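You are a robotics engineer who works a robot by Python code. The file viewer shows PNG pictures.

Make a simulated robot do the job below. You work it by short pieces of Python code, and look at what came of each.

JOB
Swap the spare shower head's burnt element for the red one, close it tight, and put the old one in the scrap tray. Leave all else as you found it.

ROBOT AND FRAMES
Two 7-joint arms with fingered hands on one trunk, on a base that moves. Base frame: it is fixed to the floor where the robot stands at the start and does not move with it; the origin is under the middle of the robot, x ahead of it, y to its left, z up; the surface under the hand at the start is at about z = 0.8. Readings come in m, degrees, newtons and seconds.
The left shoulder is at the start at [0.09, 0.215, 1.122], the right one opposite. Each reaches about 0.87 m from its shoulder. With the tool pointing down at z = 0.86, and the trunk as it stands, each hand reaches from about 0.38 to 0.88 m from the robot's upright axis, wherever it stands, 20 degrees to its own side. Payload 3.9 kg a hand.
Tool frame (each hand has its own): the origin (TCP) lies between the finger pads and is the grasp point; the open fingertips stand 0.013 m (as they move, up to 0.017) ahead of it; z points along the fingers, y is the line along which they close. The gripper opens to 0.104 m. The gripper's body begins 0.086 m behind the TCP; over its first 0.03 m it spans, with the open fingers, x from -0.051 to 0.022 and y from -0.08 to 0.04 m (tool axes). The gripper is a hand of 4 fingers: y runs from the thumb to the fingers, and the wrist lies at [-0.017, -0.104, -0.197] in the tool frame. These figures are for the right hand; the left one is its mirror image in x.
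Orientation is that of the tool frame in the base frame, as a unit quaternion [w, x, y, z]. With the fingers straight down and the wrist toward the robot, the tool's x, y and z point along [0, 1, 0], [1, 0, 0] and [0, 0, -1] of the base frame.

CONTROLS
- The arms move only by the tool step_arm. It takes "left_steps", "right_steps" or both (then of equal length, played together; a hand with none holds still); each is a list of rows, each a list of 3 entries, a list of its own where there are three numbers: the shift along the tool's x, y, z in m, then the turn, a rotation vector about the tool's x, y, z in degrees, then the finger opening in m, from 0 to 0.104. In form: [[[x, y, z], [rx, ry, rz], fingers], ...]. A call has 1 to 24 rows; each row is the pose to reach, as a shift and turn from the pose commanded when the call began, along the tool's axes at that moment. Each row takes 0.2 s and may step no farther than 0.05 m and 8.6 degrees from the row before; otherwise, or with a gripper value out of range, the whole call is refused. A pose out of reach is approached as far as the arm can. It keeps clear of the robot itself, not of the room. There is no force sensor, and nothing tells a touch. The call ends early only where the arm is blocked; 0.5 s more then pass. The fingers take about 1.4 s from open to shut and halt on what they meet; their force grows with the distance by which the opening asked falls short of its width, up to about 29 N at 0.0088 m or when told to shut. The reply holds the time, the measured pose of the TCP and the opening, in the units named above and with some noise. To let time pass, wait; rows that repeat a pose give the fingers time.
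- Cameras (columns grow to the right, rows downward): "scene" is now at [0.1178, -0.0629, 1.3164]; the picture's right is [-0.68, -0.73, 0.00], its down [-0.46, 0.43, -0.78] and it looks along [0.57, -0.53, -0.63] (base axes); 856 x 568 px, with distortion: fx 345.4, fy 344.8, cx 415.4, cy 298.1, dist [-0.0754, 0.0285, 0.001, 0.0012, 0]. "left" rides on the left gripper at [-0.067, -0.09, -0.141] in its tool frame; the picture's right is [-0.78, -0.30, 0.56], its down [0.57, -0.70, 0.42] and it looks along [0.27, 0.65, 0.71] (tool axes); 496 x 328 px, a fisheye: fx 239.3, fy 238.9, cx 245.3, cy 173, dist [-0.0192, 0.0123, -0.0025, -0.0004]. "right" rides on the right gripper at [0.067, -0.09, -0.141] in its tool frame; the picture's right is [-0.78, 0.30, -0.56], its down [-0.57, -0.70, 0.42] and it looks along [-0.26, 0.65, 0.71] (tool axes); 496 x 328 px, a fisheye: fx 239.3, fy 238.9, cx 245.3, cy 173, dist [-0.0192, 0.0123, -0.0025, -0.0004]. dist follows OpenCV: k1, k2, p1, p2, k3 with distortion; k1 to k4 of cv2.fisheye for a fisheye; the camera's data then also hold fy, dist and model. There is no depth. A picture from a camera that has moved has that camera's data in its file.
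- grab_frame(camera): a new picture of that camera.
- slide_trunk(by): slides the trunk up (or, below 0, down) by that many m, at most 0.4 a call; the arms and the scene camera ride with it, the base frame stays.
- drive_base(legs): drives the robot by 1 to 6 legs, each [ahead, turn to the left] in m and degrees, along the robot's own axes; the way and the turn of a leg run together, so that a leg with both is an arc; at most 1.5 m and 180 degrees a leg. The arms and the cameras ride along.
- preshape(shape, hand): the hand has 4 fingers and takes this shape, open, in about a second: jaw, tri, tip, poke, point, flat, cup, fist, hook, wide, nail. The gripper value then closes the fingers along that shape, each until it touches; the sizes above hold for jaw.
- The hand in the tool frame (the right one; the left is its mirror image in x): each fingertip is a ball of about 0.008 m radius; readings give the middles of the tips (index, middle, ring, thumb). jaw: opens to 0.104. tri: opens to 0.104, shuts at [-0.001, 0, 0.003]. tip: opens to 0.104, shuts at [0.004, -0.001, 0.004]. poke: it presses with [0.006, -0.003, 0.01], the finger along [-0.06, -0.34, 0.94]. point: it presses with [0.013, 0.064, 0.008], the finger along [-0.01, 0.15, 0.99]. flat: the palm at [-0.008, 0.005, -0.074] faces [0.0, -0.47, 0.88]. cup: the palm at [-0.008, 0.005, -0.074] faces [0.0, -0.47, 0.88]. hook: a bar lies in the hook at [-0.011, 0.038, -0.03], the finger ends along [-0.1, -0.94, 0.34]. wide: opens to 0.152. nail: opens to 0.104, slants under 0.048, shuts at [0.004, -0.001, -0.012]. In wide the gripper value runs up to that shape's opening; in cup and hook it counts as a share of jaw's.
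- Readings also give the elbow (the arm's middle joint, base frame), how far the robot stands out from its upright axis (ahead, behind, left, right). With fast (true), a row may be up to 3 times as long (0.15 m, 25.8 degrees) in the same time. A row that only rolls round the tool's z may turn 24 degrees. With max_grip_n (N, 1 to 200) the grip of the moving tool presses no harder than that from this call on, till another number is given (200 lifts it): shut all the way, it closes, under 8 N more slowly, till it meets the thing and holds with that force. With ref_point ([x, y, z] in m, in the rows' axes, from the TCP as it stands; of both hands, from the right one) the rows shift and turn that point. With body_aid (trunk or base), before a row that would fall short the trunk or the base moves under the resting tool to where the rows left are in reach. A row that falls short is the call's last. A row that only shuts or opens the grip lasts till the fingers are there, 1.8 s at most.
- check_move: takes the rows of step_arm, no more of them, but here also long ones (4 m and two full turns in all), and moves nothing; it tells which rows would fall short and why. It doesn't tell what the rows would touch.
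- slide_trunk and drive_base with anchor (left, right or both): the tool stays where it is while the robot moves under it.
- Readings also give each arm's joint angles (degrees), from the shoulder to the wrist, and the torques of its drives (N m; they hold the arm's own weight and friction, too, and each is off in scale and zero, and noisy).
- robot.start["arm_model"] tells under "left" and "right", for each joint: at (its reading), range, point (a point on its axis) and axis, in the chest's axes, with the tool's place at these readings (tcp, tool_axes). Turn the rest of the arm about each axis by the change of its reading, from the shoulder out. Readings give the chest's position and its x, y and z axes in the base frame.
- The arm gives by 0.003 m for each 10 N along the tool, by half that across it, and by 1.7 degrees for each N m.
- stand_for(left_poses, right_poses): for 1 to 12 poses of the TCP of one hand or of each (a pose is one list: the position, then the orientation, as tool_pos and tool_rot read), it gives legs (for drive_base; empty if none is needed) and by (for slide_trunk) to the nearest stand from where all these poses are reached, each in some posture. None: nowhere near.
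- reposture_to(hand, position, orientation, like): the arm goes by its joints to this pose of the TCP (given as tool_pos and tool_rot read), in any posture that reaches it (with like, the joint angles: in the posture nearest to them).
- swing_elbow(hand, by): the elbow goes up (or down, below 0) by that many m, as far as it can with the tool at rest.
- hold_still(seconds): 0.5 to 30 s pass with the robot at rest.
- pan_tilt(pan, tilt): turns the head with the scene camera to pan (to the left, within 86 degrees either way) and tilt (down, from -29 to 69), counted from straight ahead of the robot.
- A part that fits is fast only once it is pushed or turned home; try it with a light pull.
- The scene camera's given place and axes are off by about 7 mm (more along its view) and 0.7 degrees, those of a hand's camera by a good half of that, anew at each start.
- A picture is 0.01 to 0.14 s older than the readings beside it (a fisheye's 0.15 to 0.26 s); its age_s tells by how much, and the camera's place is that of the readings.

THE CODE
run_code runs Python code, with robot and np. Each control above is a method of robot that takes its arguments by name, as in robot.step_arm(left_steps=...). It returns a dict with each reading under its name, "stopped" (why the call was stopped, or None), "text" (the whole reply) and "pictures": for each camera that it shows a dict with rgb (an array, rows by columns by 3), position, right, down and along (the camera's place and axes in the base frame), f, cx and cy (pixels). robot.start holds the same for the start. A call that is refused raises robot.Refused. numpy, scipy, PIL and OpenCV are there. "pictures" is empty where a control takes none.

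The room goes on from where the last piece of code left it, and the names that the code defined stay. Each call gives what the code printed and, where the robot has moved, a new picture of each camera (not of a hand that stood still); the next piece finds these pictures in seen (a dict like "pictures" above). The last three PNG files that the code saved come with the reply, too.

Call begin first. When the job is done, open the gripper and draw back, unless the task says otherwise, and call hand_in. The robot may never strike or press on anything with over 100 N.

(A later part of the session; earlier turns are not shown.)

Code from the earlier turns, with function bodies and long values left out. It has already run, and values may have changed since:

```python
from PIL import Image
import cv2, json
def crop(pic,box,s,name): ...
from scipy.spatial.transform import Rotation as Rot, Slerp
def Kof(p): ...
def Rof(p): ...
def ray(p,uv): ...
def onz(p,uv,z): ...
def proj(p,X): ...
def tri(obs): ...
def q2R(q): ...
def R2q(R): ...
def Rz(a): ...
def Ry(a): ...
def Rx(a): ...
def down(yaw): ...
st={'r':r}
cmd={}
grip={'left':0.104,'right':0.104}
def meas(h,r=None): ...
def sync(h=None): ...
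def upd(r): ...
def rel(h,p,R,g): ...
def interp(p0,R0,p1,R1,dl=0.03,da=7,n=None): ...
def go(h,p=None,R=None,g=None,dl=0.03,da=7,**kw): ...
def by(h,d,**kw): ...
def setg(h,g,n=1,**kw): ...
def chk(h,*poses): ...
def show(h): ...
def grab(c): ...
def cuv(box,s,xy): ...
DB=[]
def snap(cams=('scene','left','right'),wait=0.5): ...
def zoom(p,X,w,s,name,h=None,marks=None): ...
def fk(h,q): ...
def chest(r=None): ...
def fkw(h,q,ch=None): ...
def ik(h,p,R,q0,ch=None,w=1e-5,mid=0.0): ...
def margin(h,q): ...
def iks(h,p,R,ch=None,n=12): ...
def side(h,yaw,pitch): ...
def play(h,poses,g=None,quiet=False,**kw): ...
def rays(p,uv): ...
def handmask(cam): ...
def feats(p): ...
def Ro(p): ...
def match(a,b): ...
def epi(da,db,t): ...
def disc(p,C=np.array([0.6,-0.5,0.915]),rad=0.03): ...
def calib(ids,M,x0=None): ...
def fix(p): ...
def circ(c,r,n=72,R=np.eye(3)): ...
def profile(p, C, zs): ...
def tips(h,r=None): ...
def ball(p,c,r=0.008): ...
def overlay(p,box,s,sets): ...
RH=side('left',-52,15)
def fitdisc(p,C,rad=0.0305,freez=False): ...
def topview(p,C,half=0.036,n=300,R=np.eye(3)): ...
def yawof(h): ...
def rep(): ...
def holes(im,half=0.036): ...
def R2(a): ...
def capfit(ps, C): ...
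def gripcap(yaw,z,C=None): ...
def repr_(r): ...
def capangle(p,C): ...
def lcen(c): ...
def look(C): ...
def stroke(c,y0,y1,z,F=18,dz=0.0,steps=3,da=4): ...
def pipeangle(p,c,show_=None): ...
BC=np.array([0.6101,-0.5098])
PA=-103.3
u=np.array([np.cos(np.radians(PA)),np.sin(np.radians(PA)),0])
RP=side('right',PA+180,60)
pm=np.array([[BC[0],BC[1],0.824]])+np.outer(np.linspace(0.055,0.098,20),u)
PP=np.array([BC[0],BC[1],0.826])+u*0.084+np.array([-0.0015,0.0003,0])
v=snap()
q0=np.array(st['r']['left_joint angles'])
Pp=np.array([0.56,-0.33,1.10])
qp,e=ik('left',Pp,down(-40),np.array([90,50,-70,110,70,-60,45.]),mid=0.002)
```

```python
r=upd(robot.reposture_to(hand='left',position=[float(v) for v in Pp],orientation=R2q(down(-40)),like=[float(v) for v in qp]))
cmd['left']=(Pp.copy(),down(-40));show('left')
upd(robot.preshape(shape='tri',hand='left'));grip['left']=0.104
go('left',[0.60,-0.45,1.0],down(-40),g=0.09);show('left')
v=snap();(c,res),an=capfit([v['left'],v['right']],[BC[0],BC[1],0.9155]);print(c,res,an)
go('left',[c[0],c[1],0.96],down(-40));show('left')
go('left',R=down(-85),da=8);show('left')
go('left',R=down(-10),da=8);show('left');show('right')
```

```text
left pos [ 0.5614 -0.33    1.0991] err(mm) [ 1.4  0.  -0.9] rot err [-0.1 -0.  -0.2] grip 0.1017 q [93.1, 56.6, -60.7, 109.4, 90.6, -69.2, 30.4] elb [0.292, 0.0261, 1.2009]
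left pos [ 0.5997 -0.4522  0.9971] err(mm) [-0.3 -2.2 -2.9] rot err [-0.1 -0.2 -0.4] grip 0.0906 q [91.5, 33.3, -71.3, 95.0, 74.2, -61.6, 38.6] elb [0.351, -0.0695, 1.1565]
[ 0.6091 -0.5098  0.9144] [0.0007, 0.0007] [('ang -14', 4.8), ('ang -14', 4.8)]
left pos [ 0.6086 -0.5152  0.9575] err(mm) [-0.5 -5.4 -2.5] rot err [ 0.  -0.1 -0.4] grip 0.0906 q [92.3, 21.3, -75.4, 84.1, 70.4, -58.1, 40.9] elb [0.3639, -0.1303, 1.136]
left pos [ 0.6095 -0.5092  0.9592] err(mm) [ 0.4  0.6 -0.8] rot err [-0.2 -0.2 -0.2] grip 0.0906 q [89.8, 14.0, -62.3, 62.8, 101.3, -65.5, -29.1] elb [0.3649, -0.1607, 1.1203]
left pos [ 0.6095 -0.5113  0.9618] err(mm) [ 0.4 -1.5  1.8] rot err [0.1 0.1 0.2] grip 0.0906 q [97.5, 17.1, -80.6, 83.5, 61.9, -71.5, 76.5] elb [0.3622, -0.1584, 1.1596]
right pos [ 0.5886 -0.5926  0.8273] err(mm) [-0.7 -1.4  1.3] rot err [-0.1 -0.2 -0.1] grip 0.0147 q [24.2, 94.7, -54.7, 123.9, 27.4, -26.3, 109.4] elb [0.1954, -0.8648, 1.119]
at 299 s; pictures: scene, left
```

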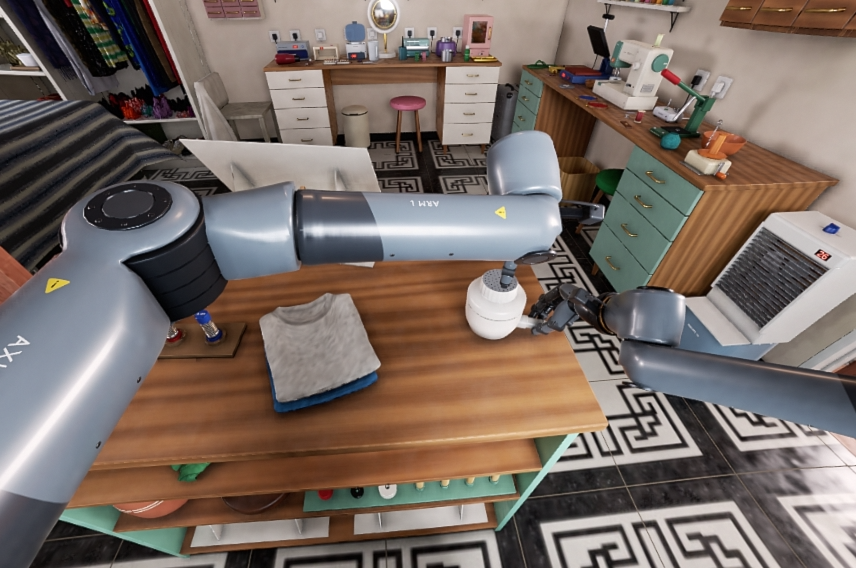

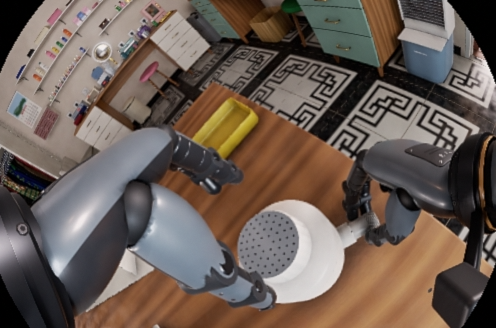

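```python
def settle(h,p,R=None,tol=0.0008,n=3,**kw):
    p=np.array(p,float);go(h,p,R,**kw)
    for i in range(n):
        e=p-meas(h)[0]
        if np.linalg.norm(e)<tol: break
        go(h,cmd[h][0]+0.7*e)
    return meas(h)[0]-p
def rep():
    r=st['r'];p,R=meas('left');pr,Rr=meas('right')
    print('L',p,'err',np.round((p-cmd['left'][0])*1000,1),'yaw %.1f'%yawof('left'),np.round(Rot.from_matrix(R@cmd['left'][1].T).as_rotvec(degrees=True),1),'g',r['left_grip_width'],r['left_joint torques'],'| R',np.round((pr-cmd['right'][0])*1000,1),np.round(Rot.from_matrix(Rr@cmd['right'][1].T).as_rotvec(degrees=True),1),r['right_grip_width'])
def lstroke(c,y0,y1,z,F=16,dz=0.0,steps=2,da=4):
    go('left',[c[0],c[1],cmd['left'][0][2]],down(y0),g=0.09,da=8)
    print('settle',settle('left',[c[0],c[1],z],dl=0.015))
    setg('left',0.05,1,max_grip_n=7);setg('left',0.04,2,max_grip_n=F);rep()
    for k in range(1,steps+1):
        go('left',[c[0],c[1],z+dz*k/steps],down(y0+(y1-y0)*k/steps),da=da);rep()
        w=snap(('left',),0);print('   ',capangle(w['left'],[c[0],c[1],meas('left')[0][2]+0.008]))
HC=np.array([0.6095,-0.5098,0.915])
lstroke(HC,-85,-20,0.908,dz=0.001)
v0=snap(('right',));by('left',[0,0,0.003]);rep();v=snap(('right',))
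Image.fromarray(np.hstack([overlay(w['right'],(50,50,270,260),3,[]) for w in (v0,v)])).save('a.png')
```

```text
settle [-0.0021 -0.0011 -0.0008]
L [ 0.6075 -0.5104  0.9075] err [-0.9 -0.  -0.7] yaw -85.0 [-0.1  0.1  0. ] g 0.0602 [27.71, 3.68, 13.31, 2.66, -0.54, 0.68, 0.13] | R [-0.7 -1.4  1.2] [-0.1 -0.  -0.1] 0.0152
L [ 0.6095 -0.5101  0.9088] err [ 0.  -0.3  0.3] yaw -52.8 [ 0.1  0.1 -0.3] g 0.0601 [25.78, 5.65, 14.64, 1.46, -2.03, 0.7, 0.18] | R [-0.5 -1.3  1.3] [-0.1 -0.  -0.1] 0.0152
    ('ang 19', array([ 0.6087, -0.5093]), 3.5)
L [ 0.6094 -0.5098  0.9092] err [-0.1  0.   0.2] yaw -20.2 [ 0.   0.  -0.2] g 0.0604 [26.32, 5.73, 15.31, 0.03, -2.52, 0.13, 0.16] | R [-0.5 -1.   1.3] [ 0.1 -0.  -0.2] 0.0146
    ('ang -9', array([ 0.6087, -0.509 ]), 3.58)
L [ 0.6099 -0.5103  0.9102] err [ 0.4 -0.5 -1.8] yaw -20.4 [ 0.1  0.1 -0.4] g 0.0604 [28.91, 6.42, 17.29, -0.09, -3.19, 0.2, 0.06] | R [ 0.4 -0.5  1.5] [ 0.1 -0.  -0.2] 0.0147
at 312 s; pictures: scene, left, a.png
```

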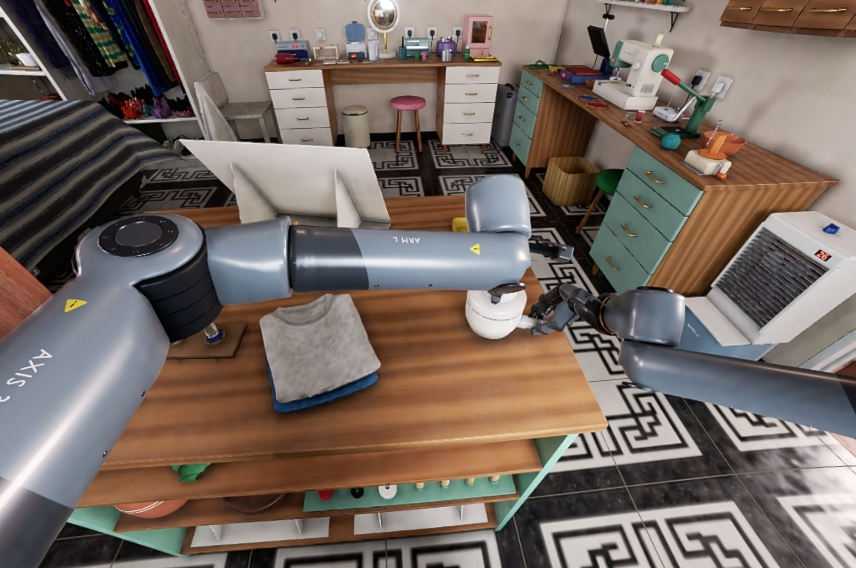

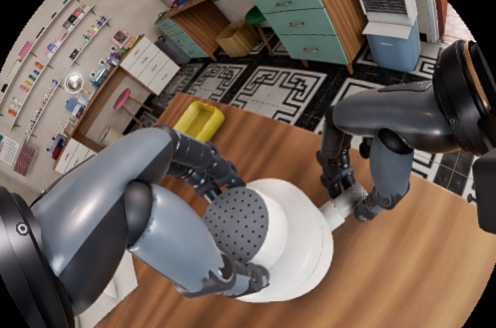

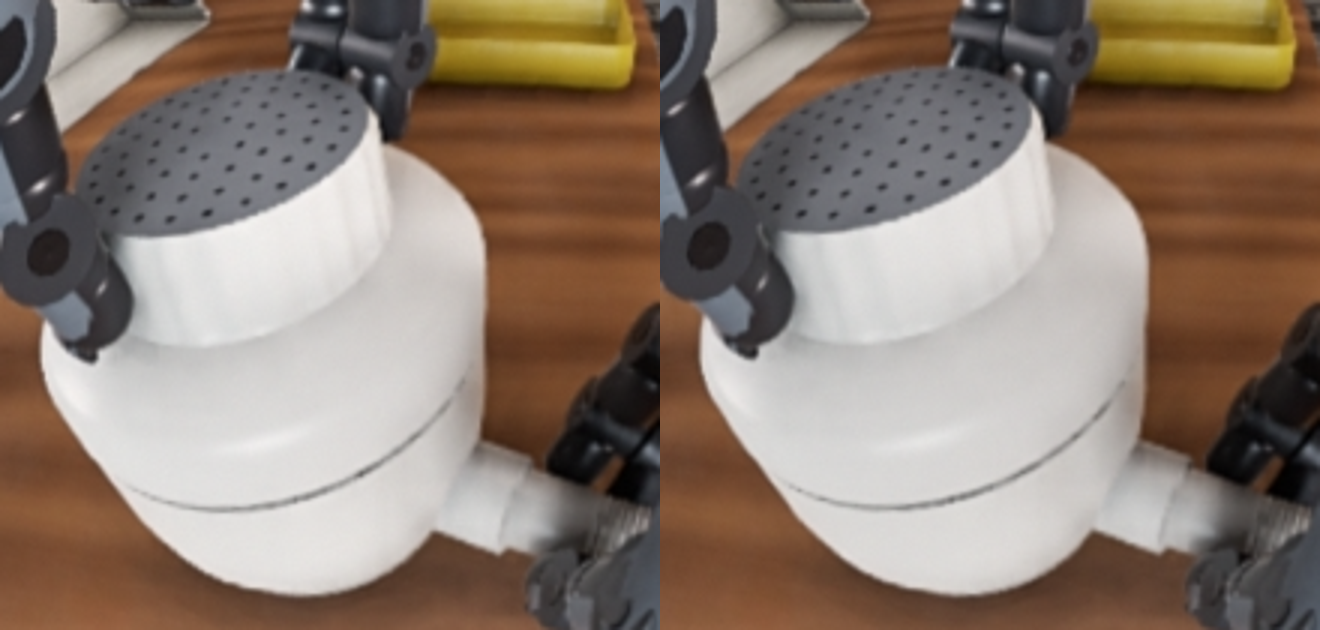

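```python
def gap(p):
    g=p['rgb'].astype(float).mean(2)[195:240,125:150];return round(float((np.clip(np.percentile(g,85,axis=0)-g-15,0,None).sum(0)/np.percentile(g,85,axis=0)).mean()),2)
print(gap(v0['right']),gap(v['right']))
T=[];z=0.9085;nst=1
for k in range(3):
    by('left',[0,0,-0.003]);setg('left',0.09,1)
    lstroke(HC,-85,-20,z,dz=0.001,steps=1);nst+=1
    v0=snap(('right',));by('left',[0,0,0.003]);rep();v=snap(('right',))
    print('GAP',gap(v0['right']),gap(v['right']));T.append(np.vstack([overlay(w['right'],(50,50,270,260),2,[]) for w in (v0,v)]))
    z+=0.0005
    if gap(v['right'])>gap(v0['right'])+0.3: break
Image.fromarray(np.hstack(T)).save('a.png')
```

```text
0.49 0.53
settle [-0.002  -0.0012 -0.0006]
L [ 0.6073 -0.5109  0.9079] err [-0.6 -1.3 -0.5] yaw -85.0 [-0.1 -0.1  0. ] g 0.0574 [26.19, 5.16, 13.38, 2.64, -1.13, 0.65, -0.01] | R [-1.1 -0.5 -0.2] [ 0.1 -0.  -0.2] 0.0147
L [ 0.6092 -0.5104  0.9104] err [-0.3 -0.6  0.9] yaw -20.4 [-0.3  0.2 -0.4] g 0.0576 [25.6, 6.33, 14.13, -0.37, -2.37, 0.07, 0.08] | R [-0.8 -0.2 -0.1] [ 0.1 -0.  -0.2] 0.0143
    ('ang -5', array([ 0.6083, -0.5101]), 3.38)
L [ 0.6091 -0.51    0.9107] err [-0.4 -0.2 -1.8] yaw -20.5 [-0.2  0.3 -0.5] g 0.0576 [28.35, 7.99, 16.68, -0.03, -2.94, 0.03, 0.05] | R [-0.7 -0.2 -0.1] [ 0.1 -0.  -0.1] 0.014
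GAP 0.7 0.73
settle [0.0001 0.0001 0.    ]
L [ 0.6097 -0.5097  0.9088] err [ 0.2  0.1 -0.2] yaw -84.8 [-0.1 -0.2  0.2] g 0.0592 [27.45, 5.28, 13.04, 2.46, -0.92, 0.48, 0.12] | R [-1.1 -0.5  0. ] [ 0.  -0.1 -0.2] 0.014
L [ 0.6102 -0.5093  0.9095] err [ 0.7  0.5 -0.5] yaw -20.0 [-0.1  0.1 -0. ] g 0.0591 [25.58, 5.2, 14.26, 0.34, -2.31, 0.19, 0.22] | R [-1.  -0.6  0. ] [ 0.  -0.1 -0.2] 0.0142
    ('ang -1', array([ 0.6081, -0.5101]), 3.65)
L [ 0.6114 -0.5101  0.9107] err [ 1.9 -0.3 -2.3] yaw -20.0 [ 0.   0.2 -0. ] g 0.0591 [28.47, 6.7, 16.82, 0.85, -2.84, 0.23, 0.14] | R [-0.8 -0.5 -0.5] [ 0.1 -0.  -0.1] 0.0152
GAP 0.88 0.89
settle [-0.0002  0.0004 -0.0002]
L [ 0.6091 -0.5098  0.9096] err [ 0.4 -0.1  0.7] yaw -85.2 [ 0.   0.  -0.2] g 0.0603 [26.92, 5.31, 12.67, 2.62, -0.99, 0.41, 0.1] | R [-1.2 -0.7 -0.1] [-0.1 -0.  -0.1] 0.0147
L [ 0.6091 -0.5097  0.9098] err [-0.4  0.1 -0.7] yaw -20.2 [ 0.   0.2 -0.2] g 0.059 [25.26, 4.25, 15.65, 1.9, -2.35, 0.46, 0.28] | R [-0.9 -0.8 -0.5] [ 0.   0.  -0.1] 0.0143
    ('ang 4', array([ 0.6083, -0.5095]), 3.59)
L [ 0.6089 -0.5095  0.9114] err [-0.6  0.3 -2.1] yaw -20.1 [ 0.   0.2 -0.1] g 0.059 [28.72, 5.56, 17.23, 1.24, -2.94, 0.3, 0.12] | R [-0.8 -0.2  0.8] [ 0.3 -0.1  0. ] 0.0142
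GAP 0.96 0.99
at 352 s; pictures: scene, a.png
```

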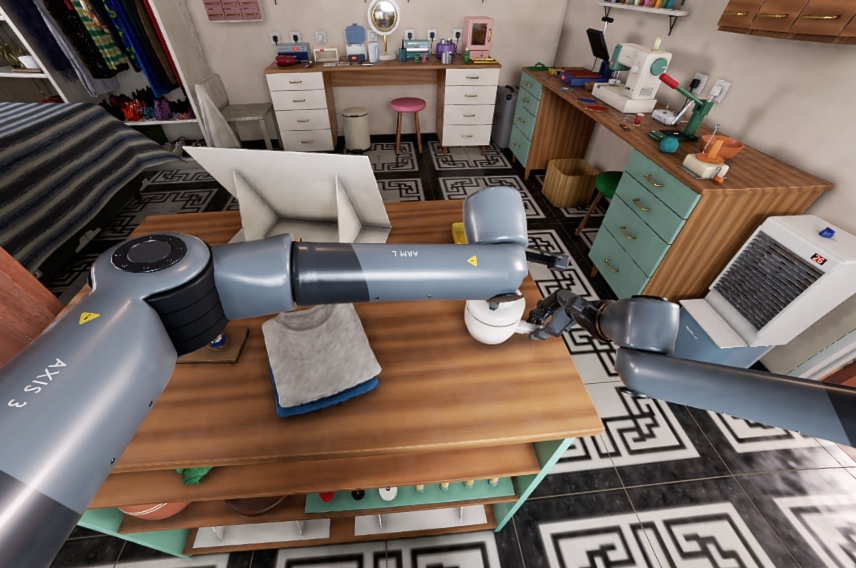

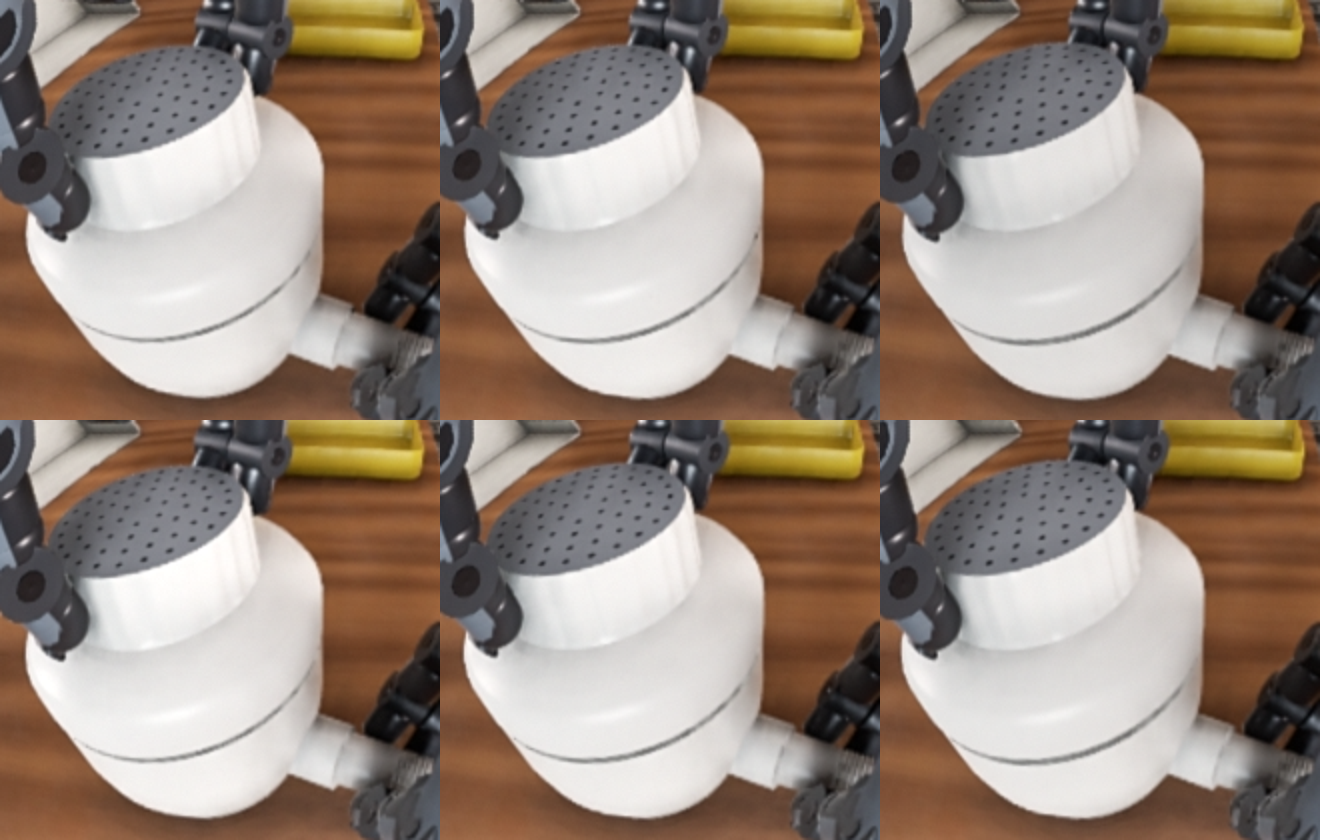

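```python
T=[]
for k in range(4):
    by('left',[0,0,-0.003]);setg('left',0.09,1)
    lstroke(HC,-85,-20,z,dz=0.001,steps=1);nst+=1
    v0=snap(('right',));by('left',[0,0,0.003]);rep();v=snap(('right',))
    print(nst,'GAP',gap(v0['right']),gap(v['right']));T.append(np.vstack([overlay(w['right'],(50,50,270,260),2,[]) for w in (v0,v)]))
    z+=0.0004
    if abs(gap(v['right'])-gap(v0['right']))>0.2 or meas('left')[0][2]-cmd['left'][0][2]>-0.0007: break
Image.fromarray(np.hstack(T)).save('a.png')
```

```text
settle [-0.0003 -0.0001 -0.0006]
L [ 0.6094 -0.5104  0.9091] err [-0.1 -0.6 -0.9] yaw -85.0 [ 0.  -0.1  0. ] g 0.0595 [27.01, 5.06, 12.58, 2.14, -1.14, 0.36, 0.11] | R [ 0.6 -0.1  0.3] [ 0.1 -0.  -0.2] 0.0144
L [ 0.6085 -0.5102  0.9096] err [-1.  -0.4 -1.4] yaw -20.0 [-0.1  0.1 -0. ] g 0.0588 [26.86, 4.84, 15.42, 0.68, -2.69, 0.27, 0.22] | R [ 0.8 -0.1  0.3] [ 0.1 -0.  -0.2] 0.0144
    ('ang 9', array([ 0.609 , -0.5093]), 3.69)
L [ 0.6098 -0.5101  0.9121] err [ 0.3 -0.3 -1.9] yaw -20.1 [ 0.2  0.1 -0.1] g 0.0588 [29.23, 5.84, 17.41, 0.7, -3.16, 0.22, 0.13] | R [-0.4 -1.1  0.2] [ 0.1 -0.1 -0. ] 0.0144
5 GAP 1.14 1.2
settle [ 0.0003 -0.0006 -0.0014]
L [ 0.6097 -0.5106  0.9086] err [0.6 0.1 0.2] yaw -84.8 [ 0.1 -0.1  0.2] g 0.059 [27.54, 4.88, 13.17, 2.75, -0.79, 0.55, 0.14] | R [-0.4 -1.5  0.2] [ 0.   0.  -0.1] 0.0144
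L [ 0.6098 -0.5096  0.9109] err [ 0.3  0.2 -0.5] yaw -20.0 [ 0.1 -0.1 -0. ] g 0.0587 [27.52, 4.92, 15.53, 1.03, -2.67, 0.36, 0.25] | R [ 0.  -1.7 -0.2] [ 0.1 -0.  -0.1] 0.0144
    ('ang 13', array([ 0.6094, -0.5095]), 3.68)
L [ 0.6097 -0.5098  0.9112] err [ 0.2  0.  -3.2] yaw -20.0 [ 0.3  0.  -0. ] g 0.0587 [29.03, 6.39, 16.83, 0.34, -3.01, 0.31, 0.17] | R [ 0.9 -0.2  2. ] [ 0.1 -0.  -0.1] 0.0144
6 GAP 1.34 1.35
settle [ 0.     -0.0013  0.0012]
L [ 0.6093 -0.5106  0.9111] err [0.5 0.3 1. ] yaw -85.1 [-0.1 -0.  -0.1] g 0.0581 [27.42, 3.1, 13.84, 2.71, -0.38, 0.76, 0.17] | R [ 0.3 -1.3  0.4] [-0.   0.  -0.2] 0.0144
L [ 0.6087 -0.5091  0.9124] err [-0.8  0.7  0.6] yaw -20.2 [ 0.1 -0.2 -0.2] g 0.058 [25.56, 4.27, 14.83, 0.82, -2.03, 0.37, 0.12] | R [ 0.3 -1.   0.8] [-0.   0.  -0.2] 0.0144
    ('ang 18', array([ 0.6081, -0.5103]), 3.81)
L [ 0.6088 -0.51    0.9153] err [-0.7 -0.2  0.5] yaw -20.4 [ 0.2 -0.1 -0.4] g 0.058 [25.33, 5.31, 14.34, 0.98, -2.01, 0.28, 0.09] | R [ 0.3 -1.1  0.8] [-0.  -0.  -0.2] 0.0144
7 GAP 1.32 1.07
at 393 s; pictures: scene, left, a.png
```

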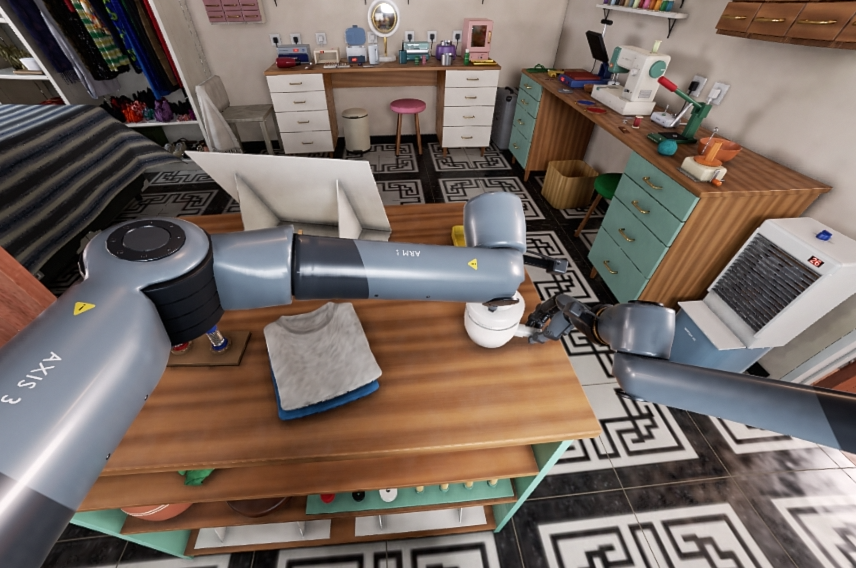

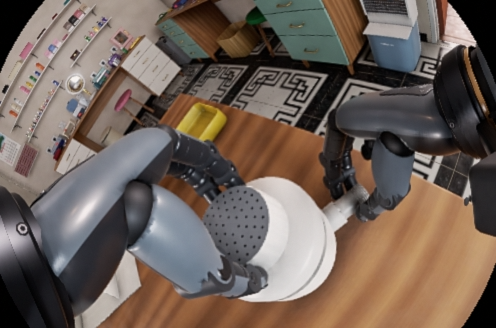

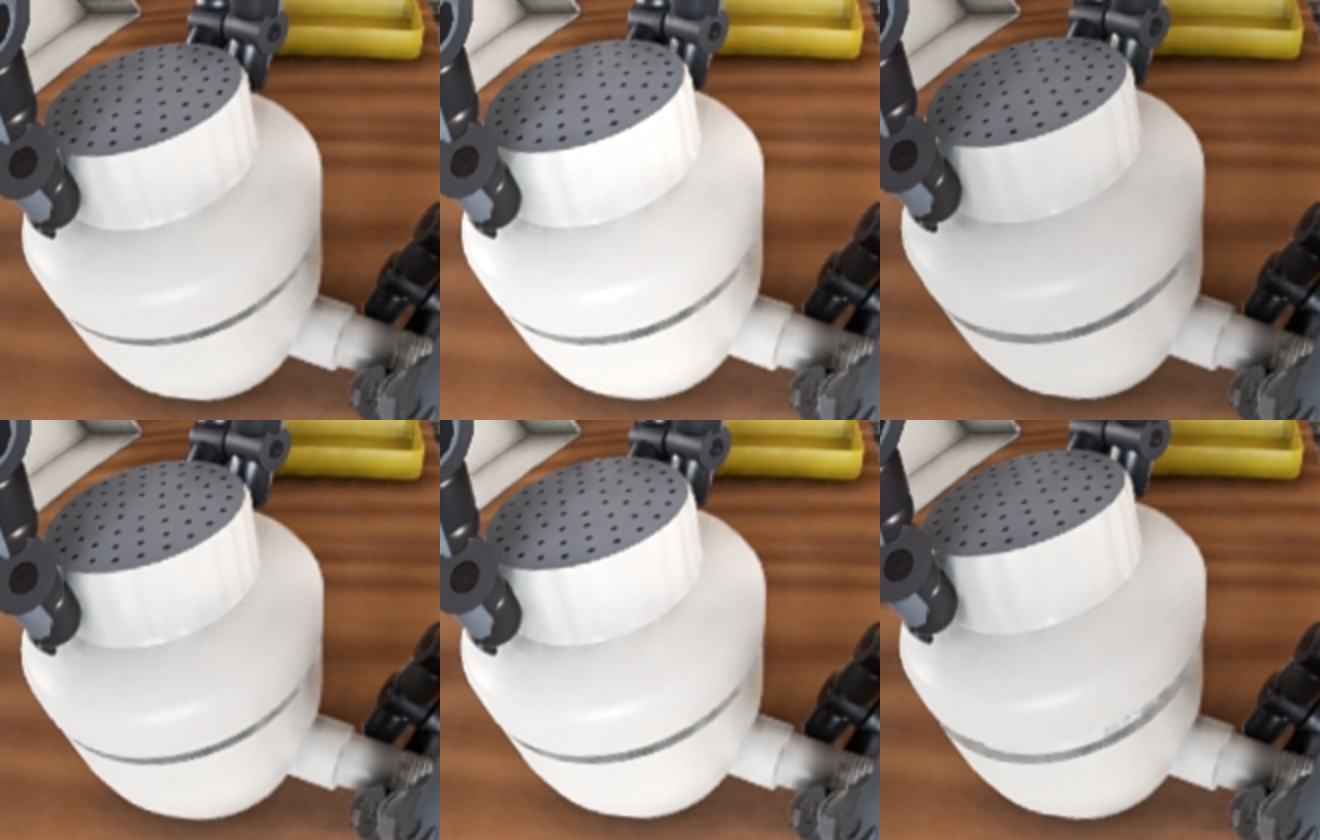

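```python
CAPFREE=(meas('left')[0]-[0,0,0.003],down(-20))
by('left',[0,0,0.012],dl=0.003);rep();v1=snap(('right',))
by('left',[0,0,0.02],dl=0.005);rep();v2=snap(('right',))
by('left',[0,0,0.04],dl=0.01);rep();v3=snap()
Image.fromarray(np.hstack([overlay(w['right'],(40,0,260,270),2,[]) for w in (v1,v2,v3)])).save('a.png')
zoom(fix(v3['right']),[BC[0],BC[1],0.86],90,6,'b.png')
```

```text
L [ 0.6096 -0.5116  0.9274] err [ 0.1 -1.8  0.6] yaw -20.2 [ 0.2 -0.  -0.2] g 0.058 [24.11, 5.39, 14.43, 0.21, -2.1, 0.23, 0.07] | R [ 0.3 -1.1  0.8] [-0.  -0.  -0.2] 0.0144
L [ 0.6099 -0.5091  0.9469] err [0.4 0.7 0.1] yaw -20.4 [ 0.2 -0.  -0.4] g 0.0568 [25.49, 5.24, 14.55, 0.03, -2.01, 0.23, 0.06] | R [ 0.3 -1.1  0.8] [-0.  -0.  -0.2] 0.0144
L [ 0.6077 -0.5098  0.9861] err [-1.8  0.  -0.7] yaw -20.2 [ 0.3  0.  -0.2] g 0.0581 [25.71, 5.78, 14.81, -0.28, -2.02, 0.27, 0.07] | R [ 0.3 -1.1  0.7] [-0.  -0.  -0.2] 0.0144
b.png pic 175 box (50, 70) s 6
at 398 s; pictures: scene, left, a.png, b.png
```

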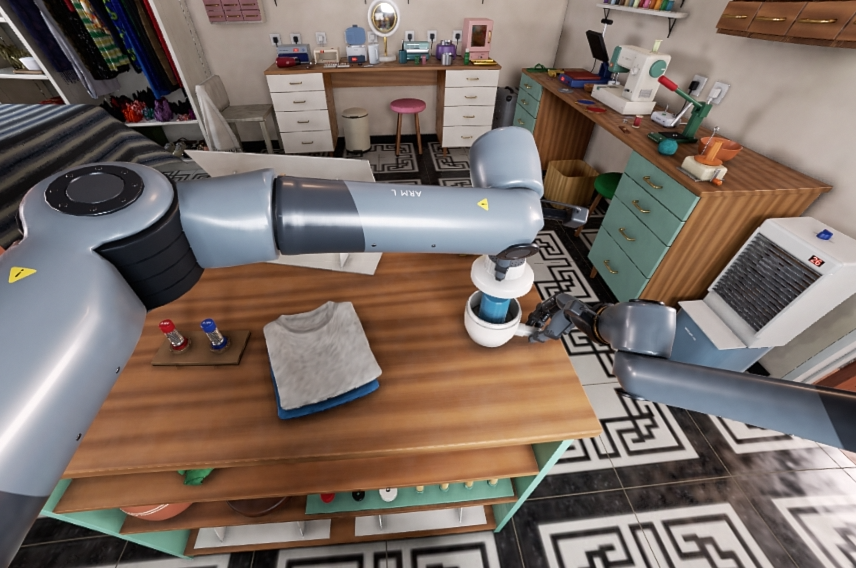

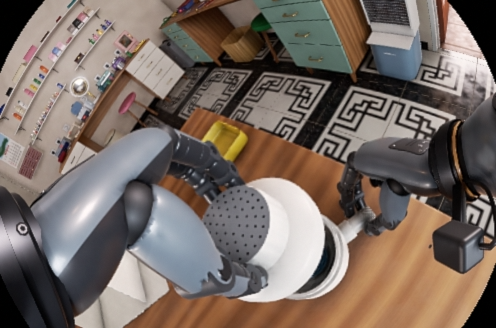

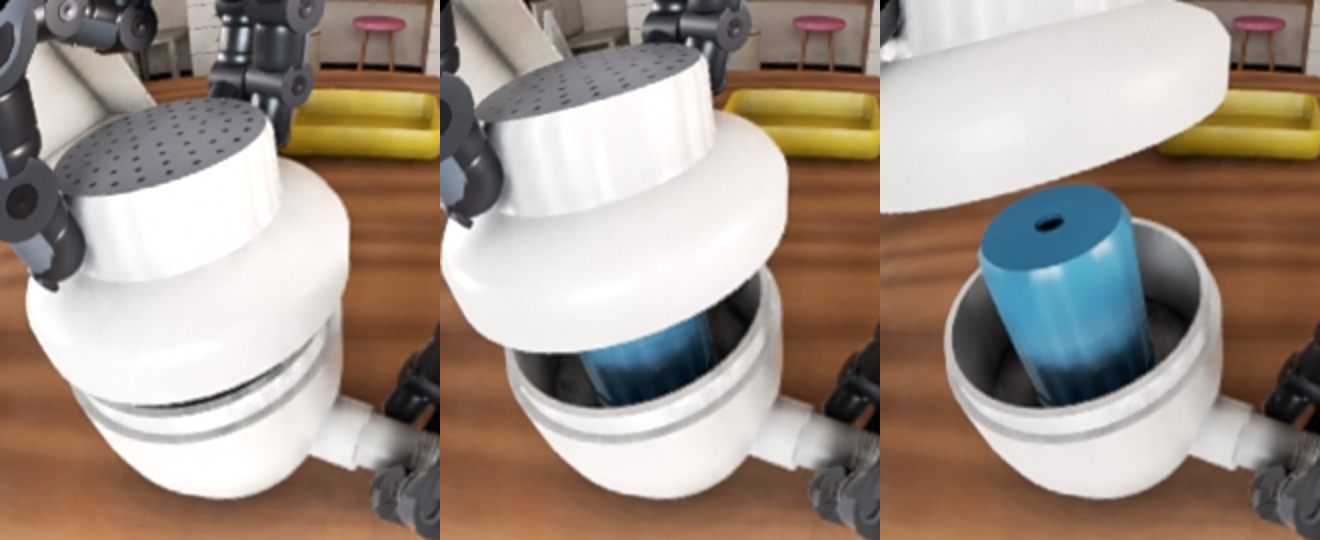

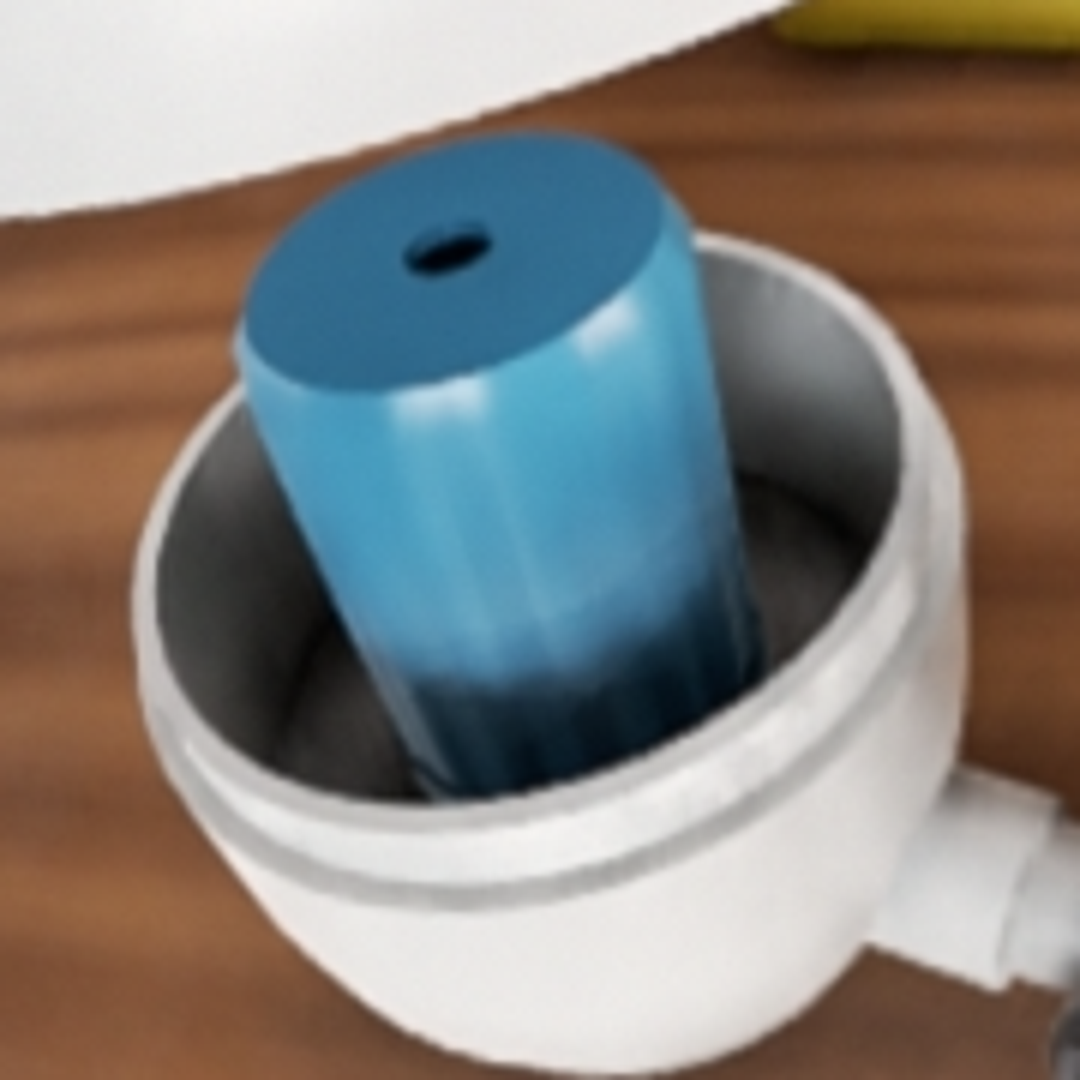

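```python
go('left',[0.62,-0.48,1.04],down(-30));rep()
v=snap()
def grid(p,C,half,n,step=0.05):
    im=topview(p,C,half,n).copy()
    for x in np.arange(np.ceil((C[0]-half)/step)*step,C[0]+half,step):
        r_=int((C[0]+half-x)/(2*half)*(n-1));cv2.line(im,(0,r_),(n,r_),(0,255,255),1);cv2.putText(im,'%.2f'%x,(2,r_-2),0,0.4,(255,255,0),1)
    for y in np.arange(np.ceil((C[1]-half)/step)*step,C[1]+half,step):
        c_=int((C[1]+half-y)/(2*half)*(n-1));cv2.line(im,(c_,0),(c_,n),(0,255,255),1);cv2.putText(im,'%.2f'%y,(c_+2,12),0,0.4,(255,255,0),1)
    return im
Image.fromarray(grid(DB[19],[0.7,-0.28,0.8],0.46,1100)).save('a.png')
Image.fromarray(overlay(v['right'],(0,0,300,270),3,[])).save('b.png')
```

```text
L [ 0.6208 -0.4808  1.0407] err [ 0.8 -0.8  0.7] yaw -29.7 [ 0.3 -0.2  0.3] g 0.0581 [26.04, 6.34, 14.74, -0.35, -1.94, 0.35, 0.11] | R [ 0.3 -1.1  0.8] [ 0.1 -0.  -0.2] 0.0144
at 400 s; pictures: scene, left, a.png, b.png
```

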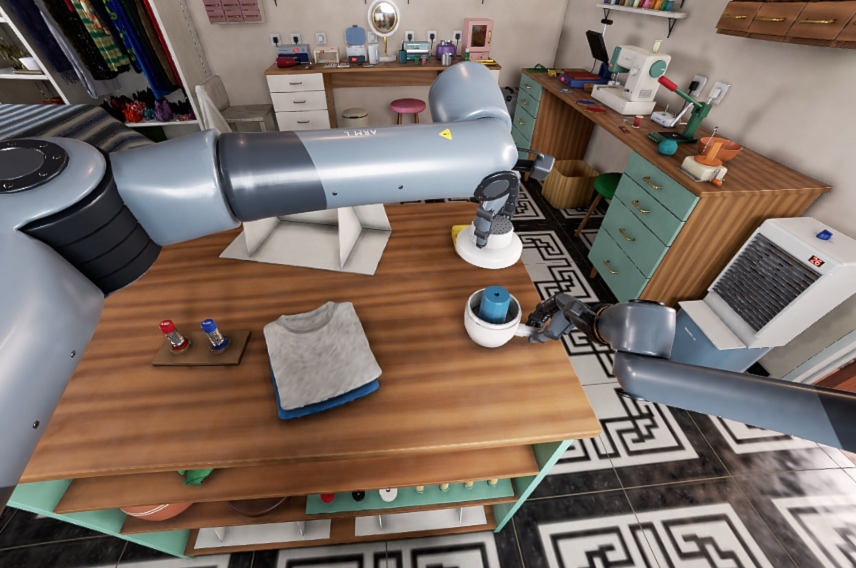

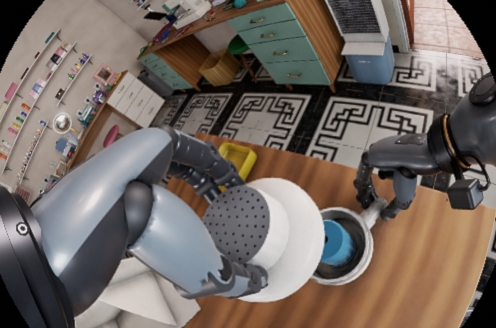

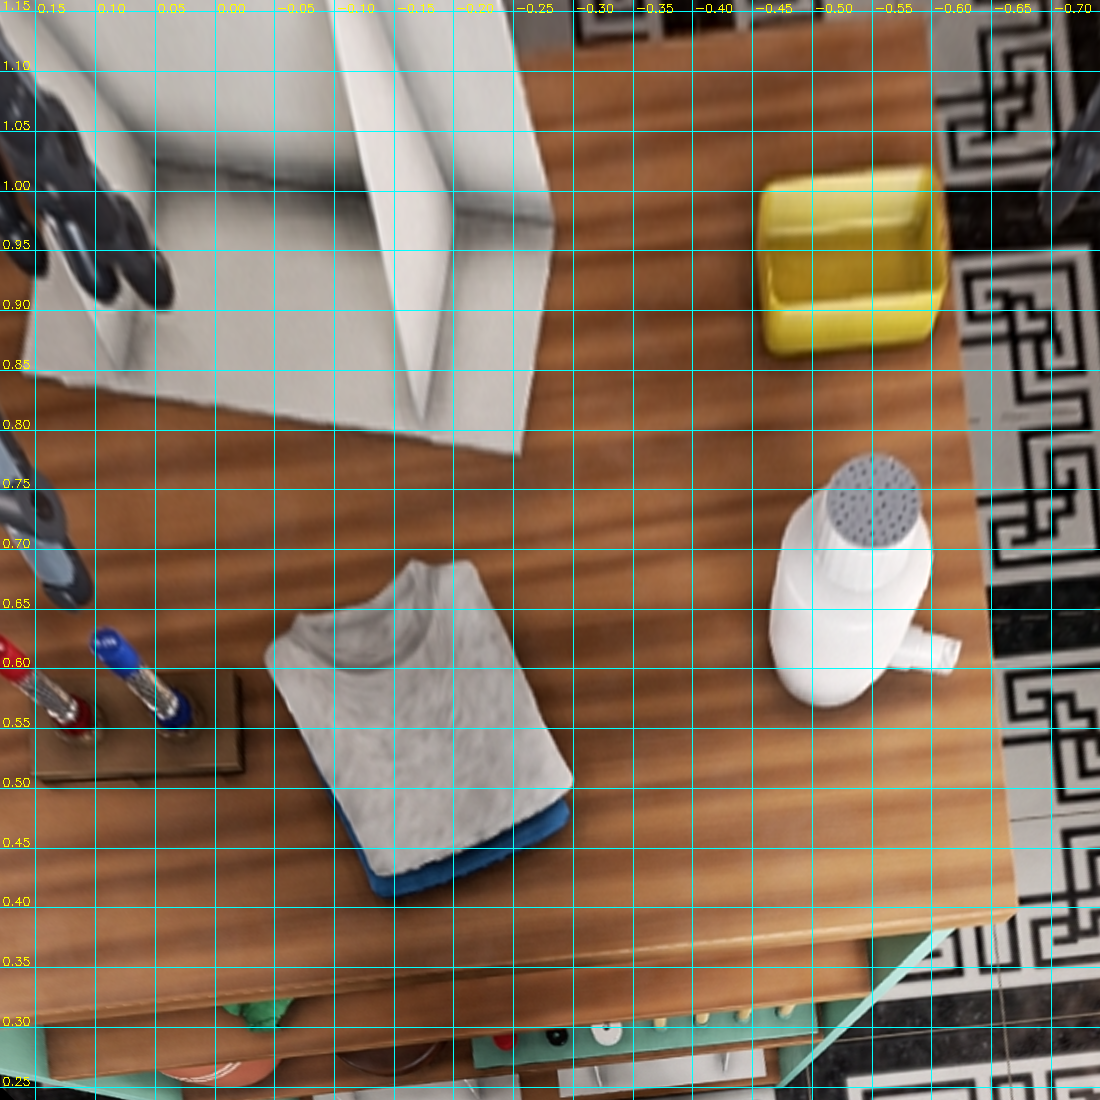

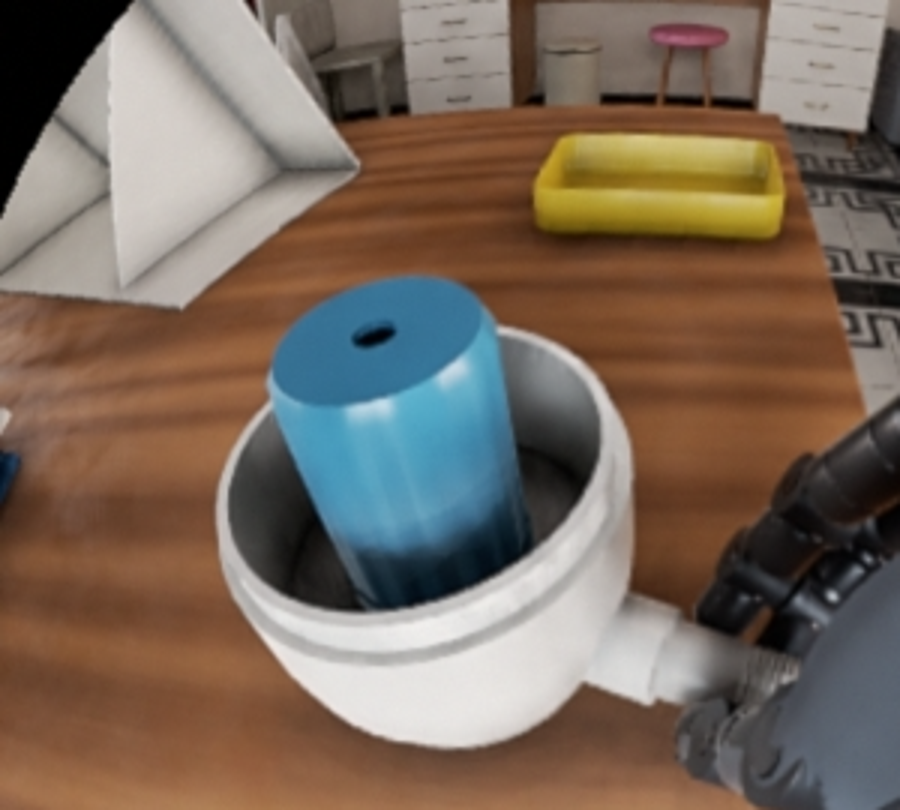

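```python
CP=np.array([0.72,-0.38])
print(chk('left',([CP[0],CP[1],1.0],down(-30)),([CP[0],CP[1],0.84],down(-30))))
go('left',[CP[0],CP[1],1.0],down(-30),dl=0.02);go('left',[CP[0],CP[1],0.86],dl=0.02);rep()
for zz in (0.848,0.844,0.841,0.838):
    go('left',[CP[0],CP[1],zz],dl=0.004);rep()
v=snap()
zoom(fix(v['right']),[CP[0],CP[1],0.83],60,7,'a.png')
```

```text
every row is in reach
left fingertips at the last pose, as now bent (base frame): [[0.747, -0.407, 0.836], [0.758, -0.389, 0.836], [0.731, -0.351, 0.904], [0.687, -0.361, 0.837]]
L [ 0.7196 -0.3811  0.8587] err [-0.4 -1.1 -1.3] yaw -30.2 [ 0.1 -0.2 -0.2] g 0.0581 [29.98, 5.17, 13.21, 1.77, -1.77, 0.51, 0.15] | R [ 0.3 -1.   0.7] [-0.   0.  -0.2] 0.0144
L [ 0.7208 -0.3783  0.8497] err [0.8 1.7 1.7] yaw -30.2 [ 0.2 -0.1 -0.2] g 0.0581 [28.97, 5.12, 12.93, 1.48, -1.7, 0.59, 0.08] | R [ 0.3 -1.   0.7] [-0.   0.  -0.2] 0.0144
L [ 0.7214 -0.3799  0.8454] err [1.4 0.1 1.4] yaw -30.2 [ 0.2 -0.1 -0.2] g 0.0581 [28.37, 4.27, 12.94, 1.08, -1.77, 0.58, 0.13] | R [ 0.3 -1.   0.7] [-0.   0.  -0.2] 0.0144
L [ 0.7207 -0.3807  0.8416] err [ 0.7 -0.7  0.6] yaw -30.2 [ 0.1 -0.2 -0.2] g 0.0581 [29.37, 4.57, 12.49, 1.05, -1.81, 0.61, 0.17] | R [ 0.4 -1.   0.7] [-0.   0.  -0.2] 0.0144
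L [ 0.7214 -0.3796  0.8394] err [1.4 0.4 1.4] yaw -30.2 [ 0.  -0.3 -0.2] g 0.0582 [26.34, 4.82, 11.53, 1.76, -1.54, 0.43, 0.12] | R [ 0.2 -1.   0.8] [-0.   0.  -0.2] 0.0144
a.png pic 181 box (30, 47) s 7
at 407 s; pictures: scene, left, a.png
```

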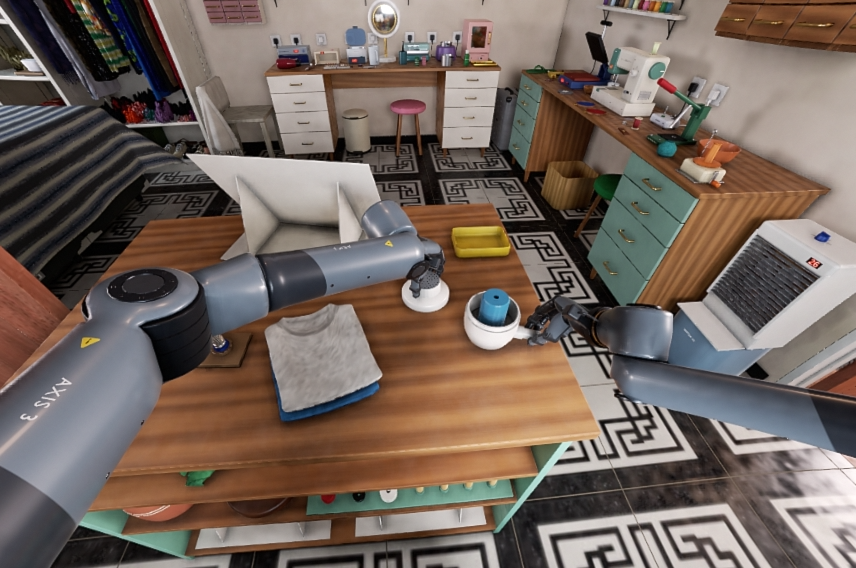

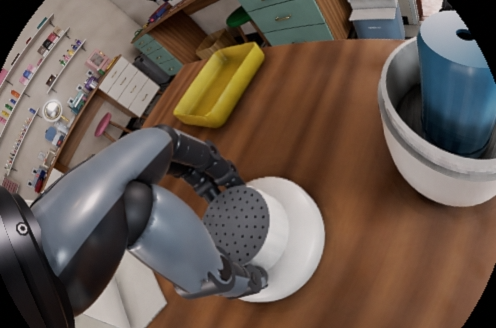

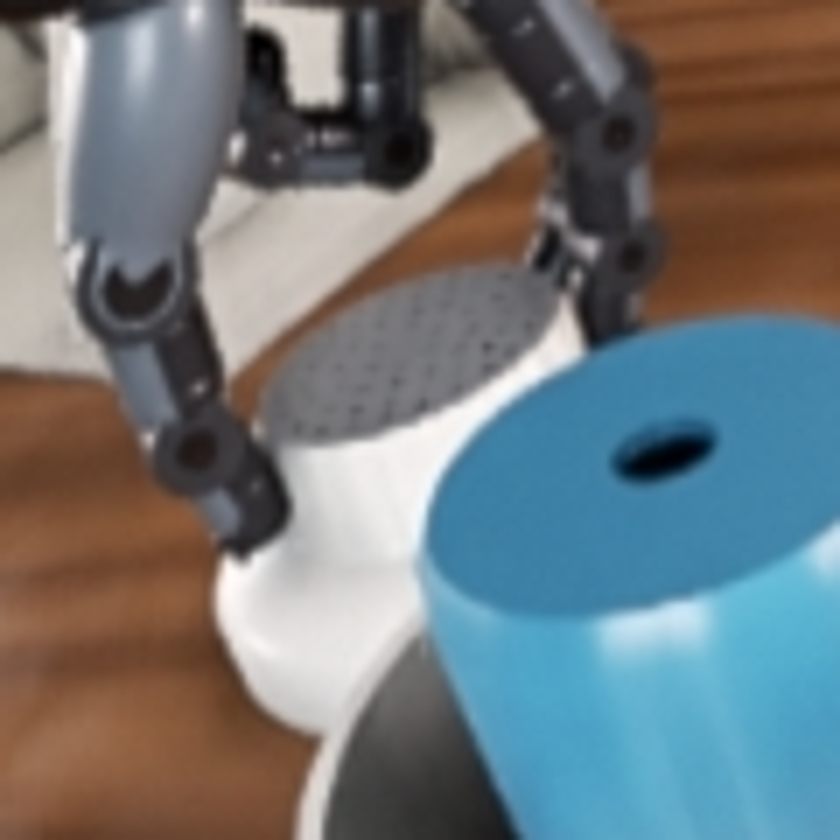

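```python
setg('left',0.09,1);CAPZ=0.840
go('left',[CP[0],CP[1],0.95],dl=0.02)
go('left',[0.665,-0.44,0.96],down(0));v1=snap()
go('left',[0.62,-0.44,0.965],down(-30));v2=snap(('left',))
go('left',[0.66,-0.49,0.965],down(-50));v3=snap(('left',))
zoom(fix(v1['left']),[BC[0],BC[1],0.86],70,7,'a.png');zoom(fix(v2['left']),[BC[0],BC[1],0.86],70,7,'b.png');zoom(fix(v3['left']),[BC[0],BC[1],0.86],70,7,'c.png')
```

```text
a.png pic 183 box (302, 190) s 7
b.png pic 185 box (262, 130) s 7
c.png pic 186 box (272, 169) s 7
at 415 s; pictures: scene, left, a.png, b.png, c.png
```

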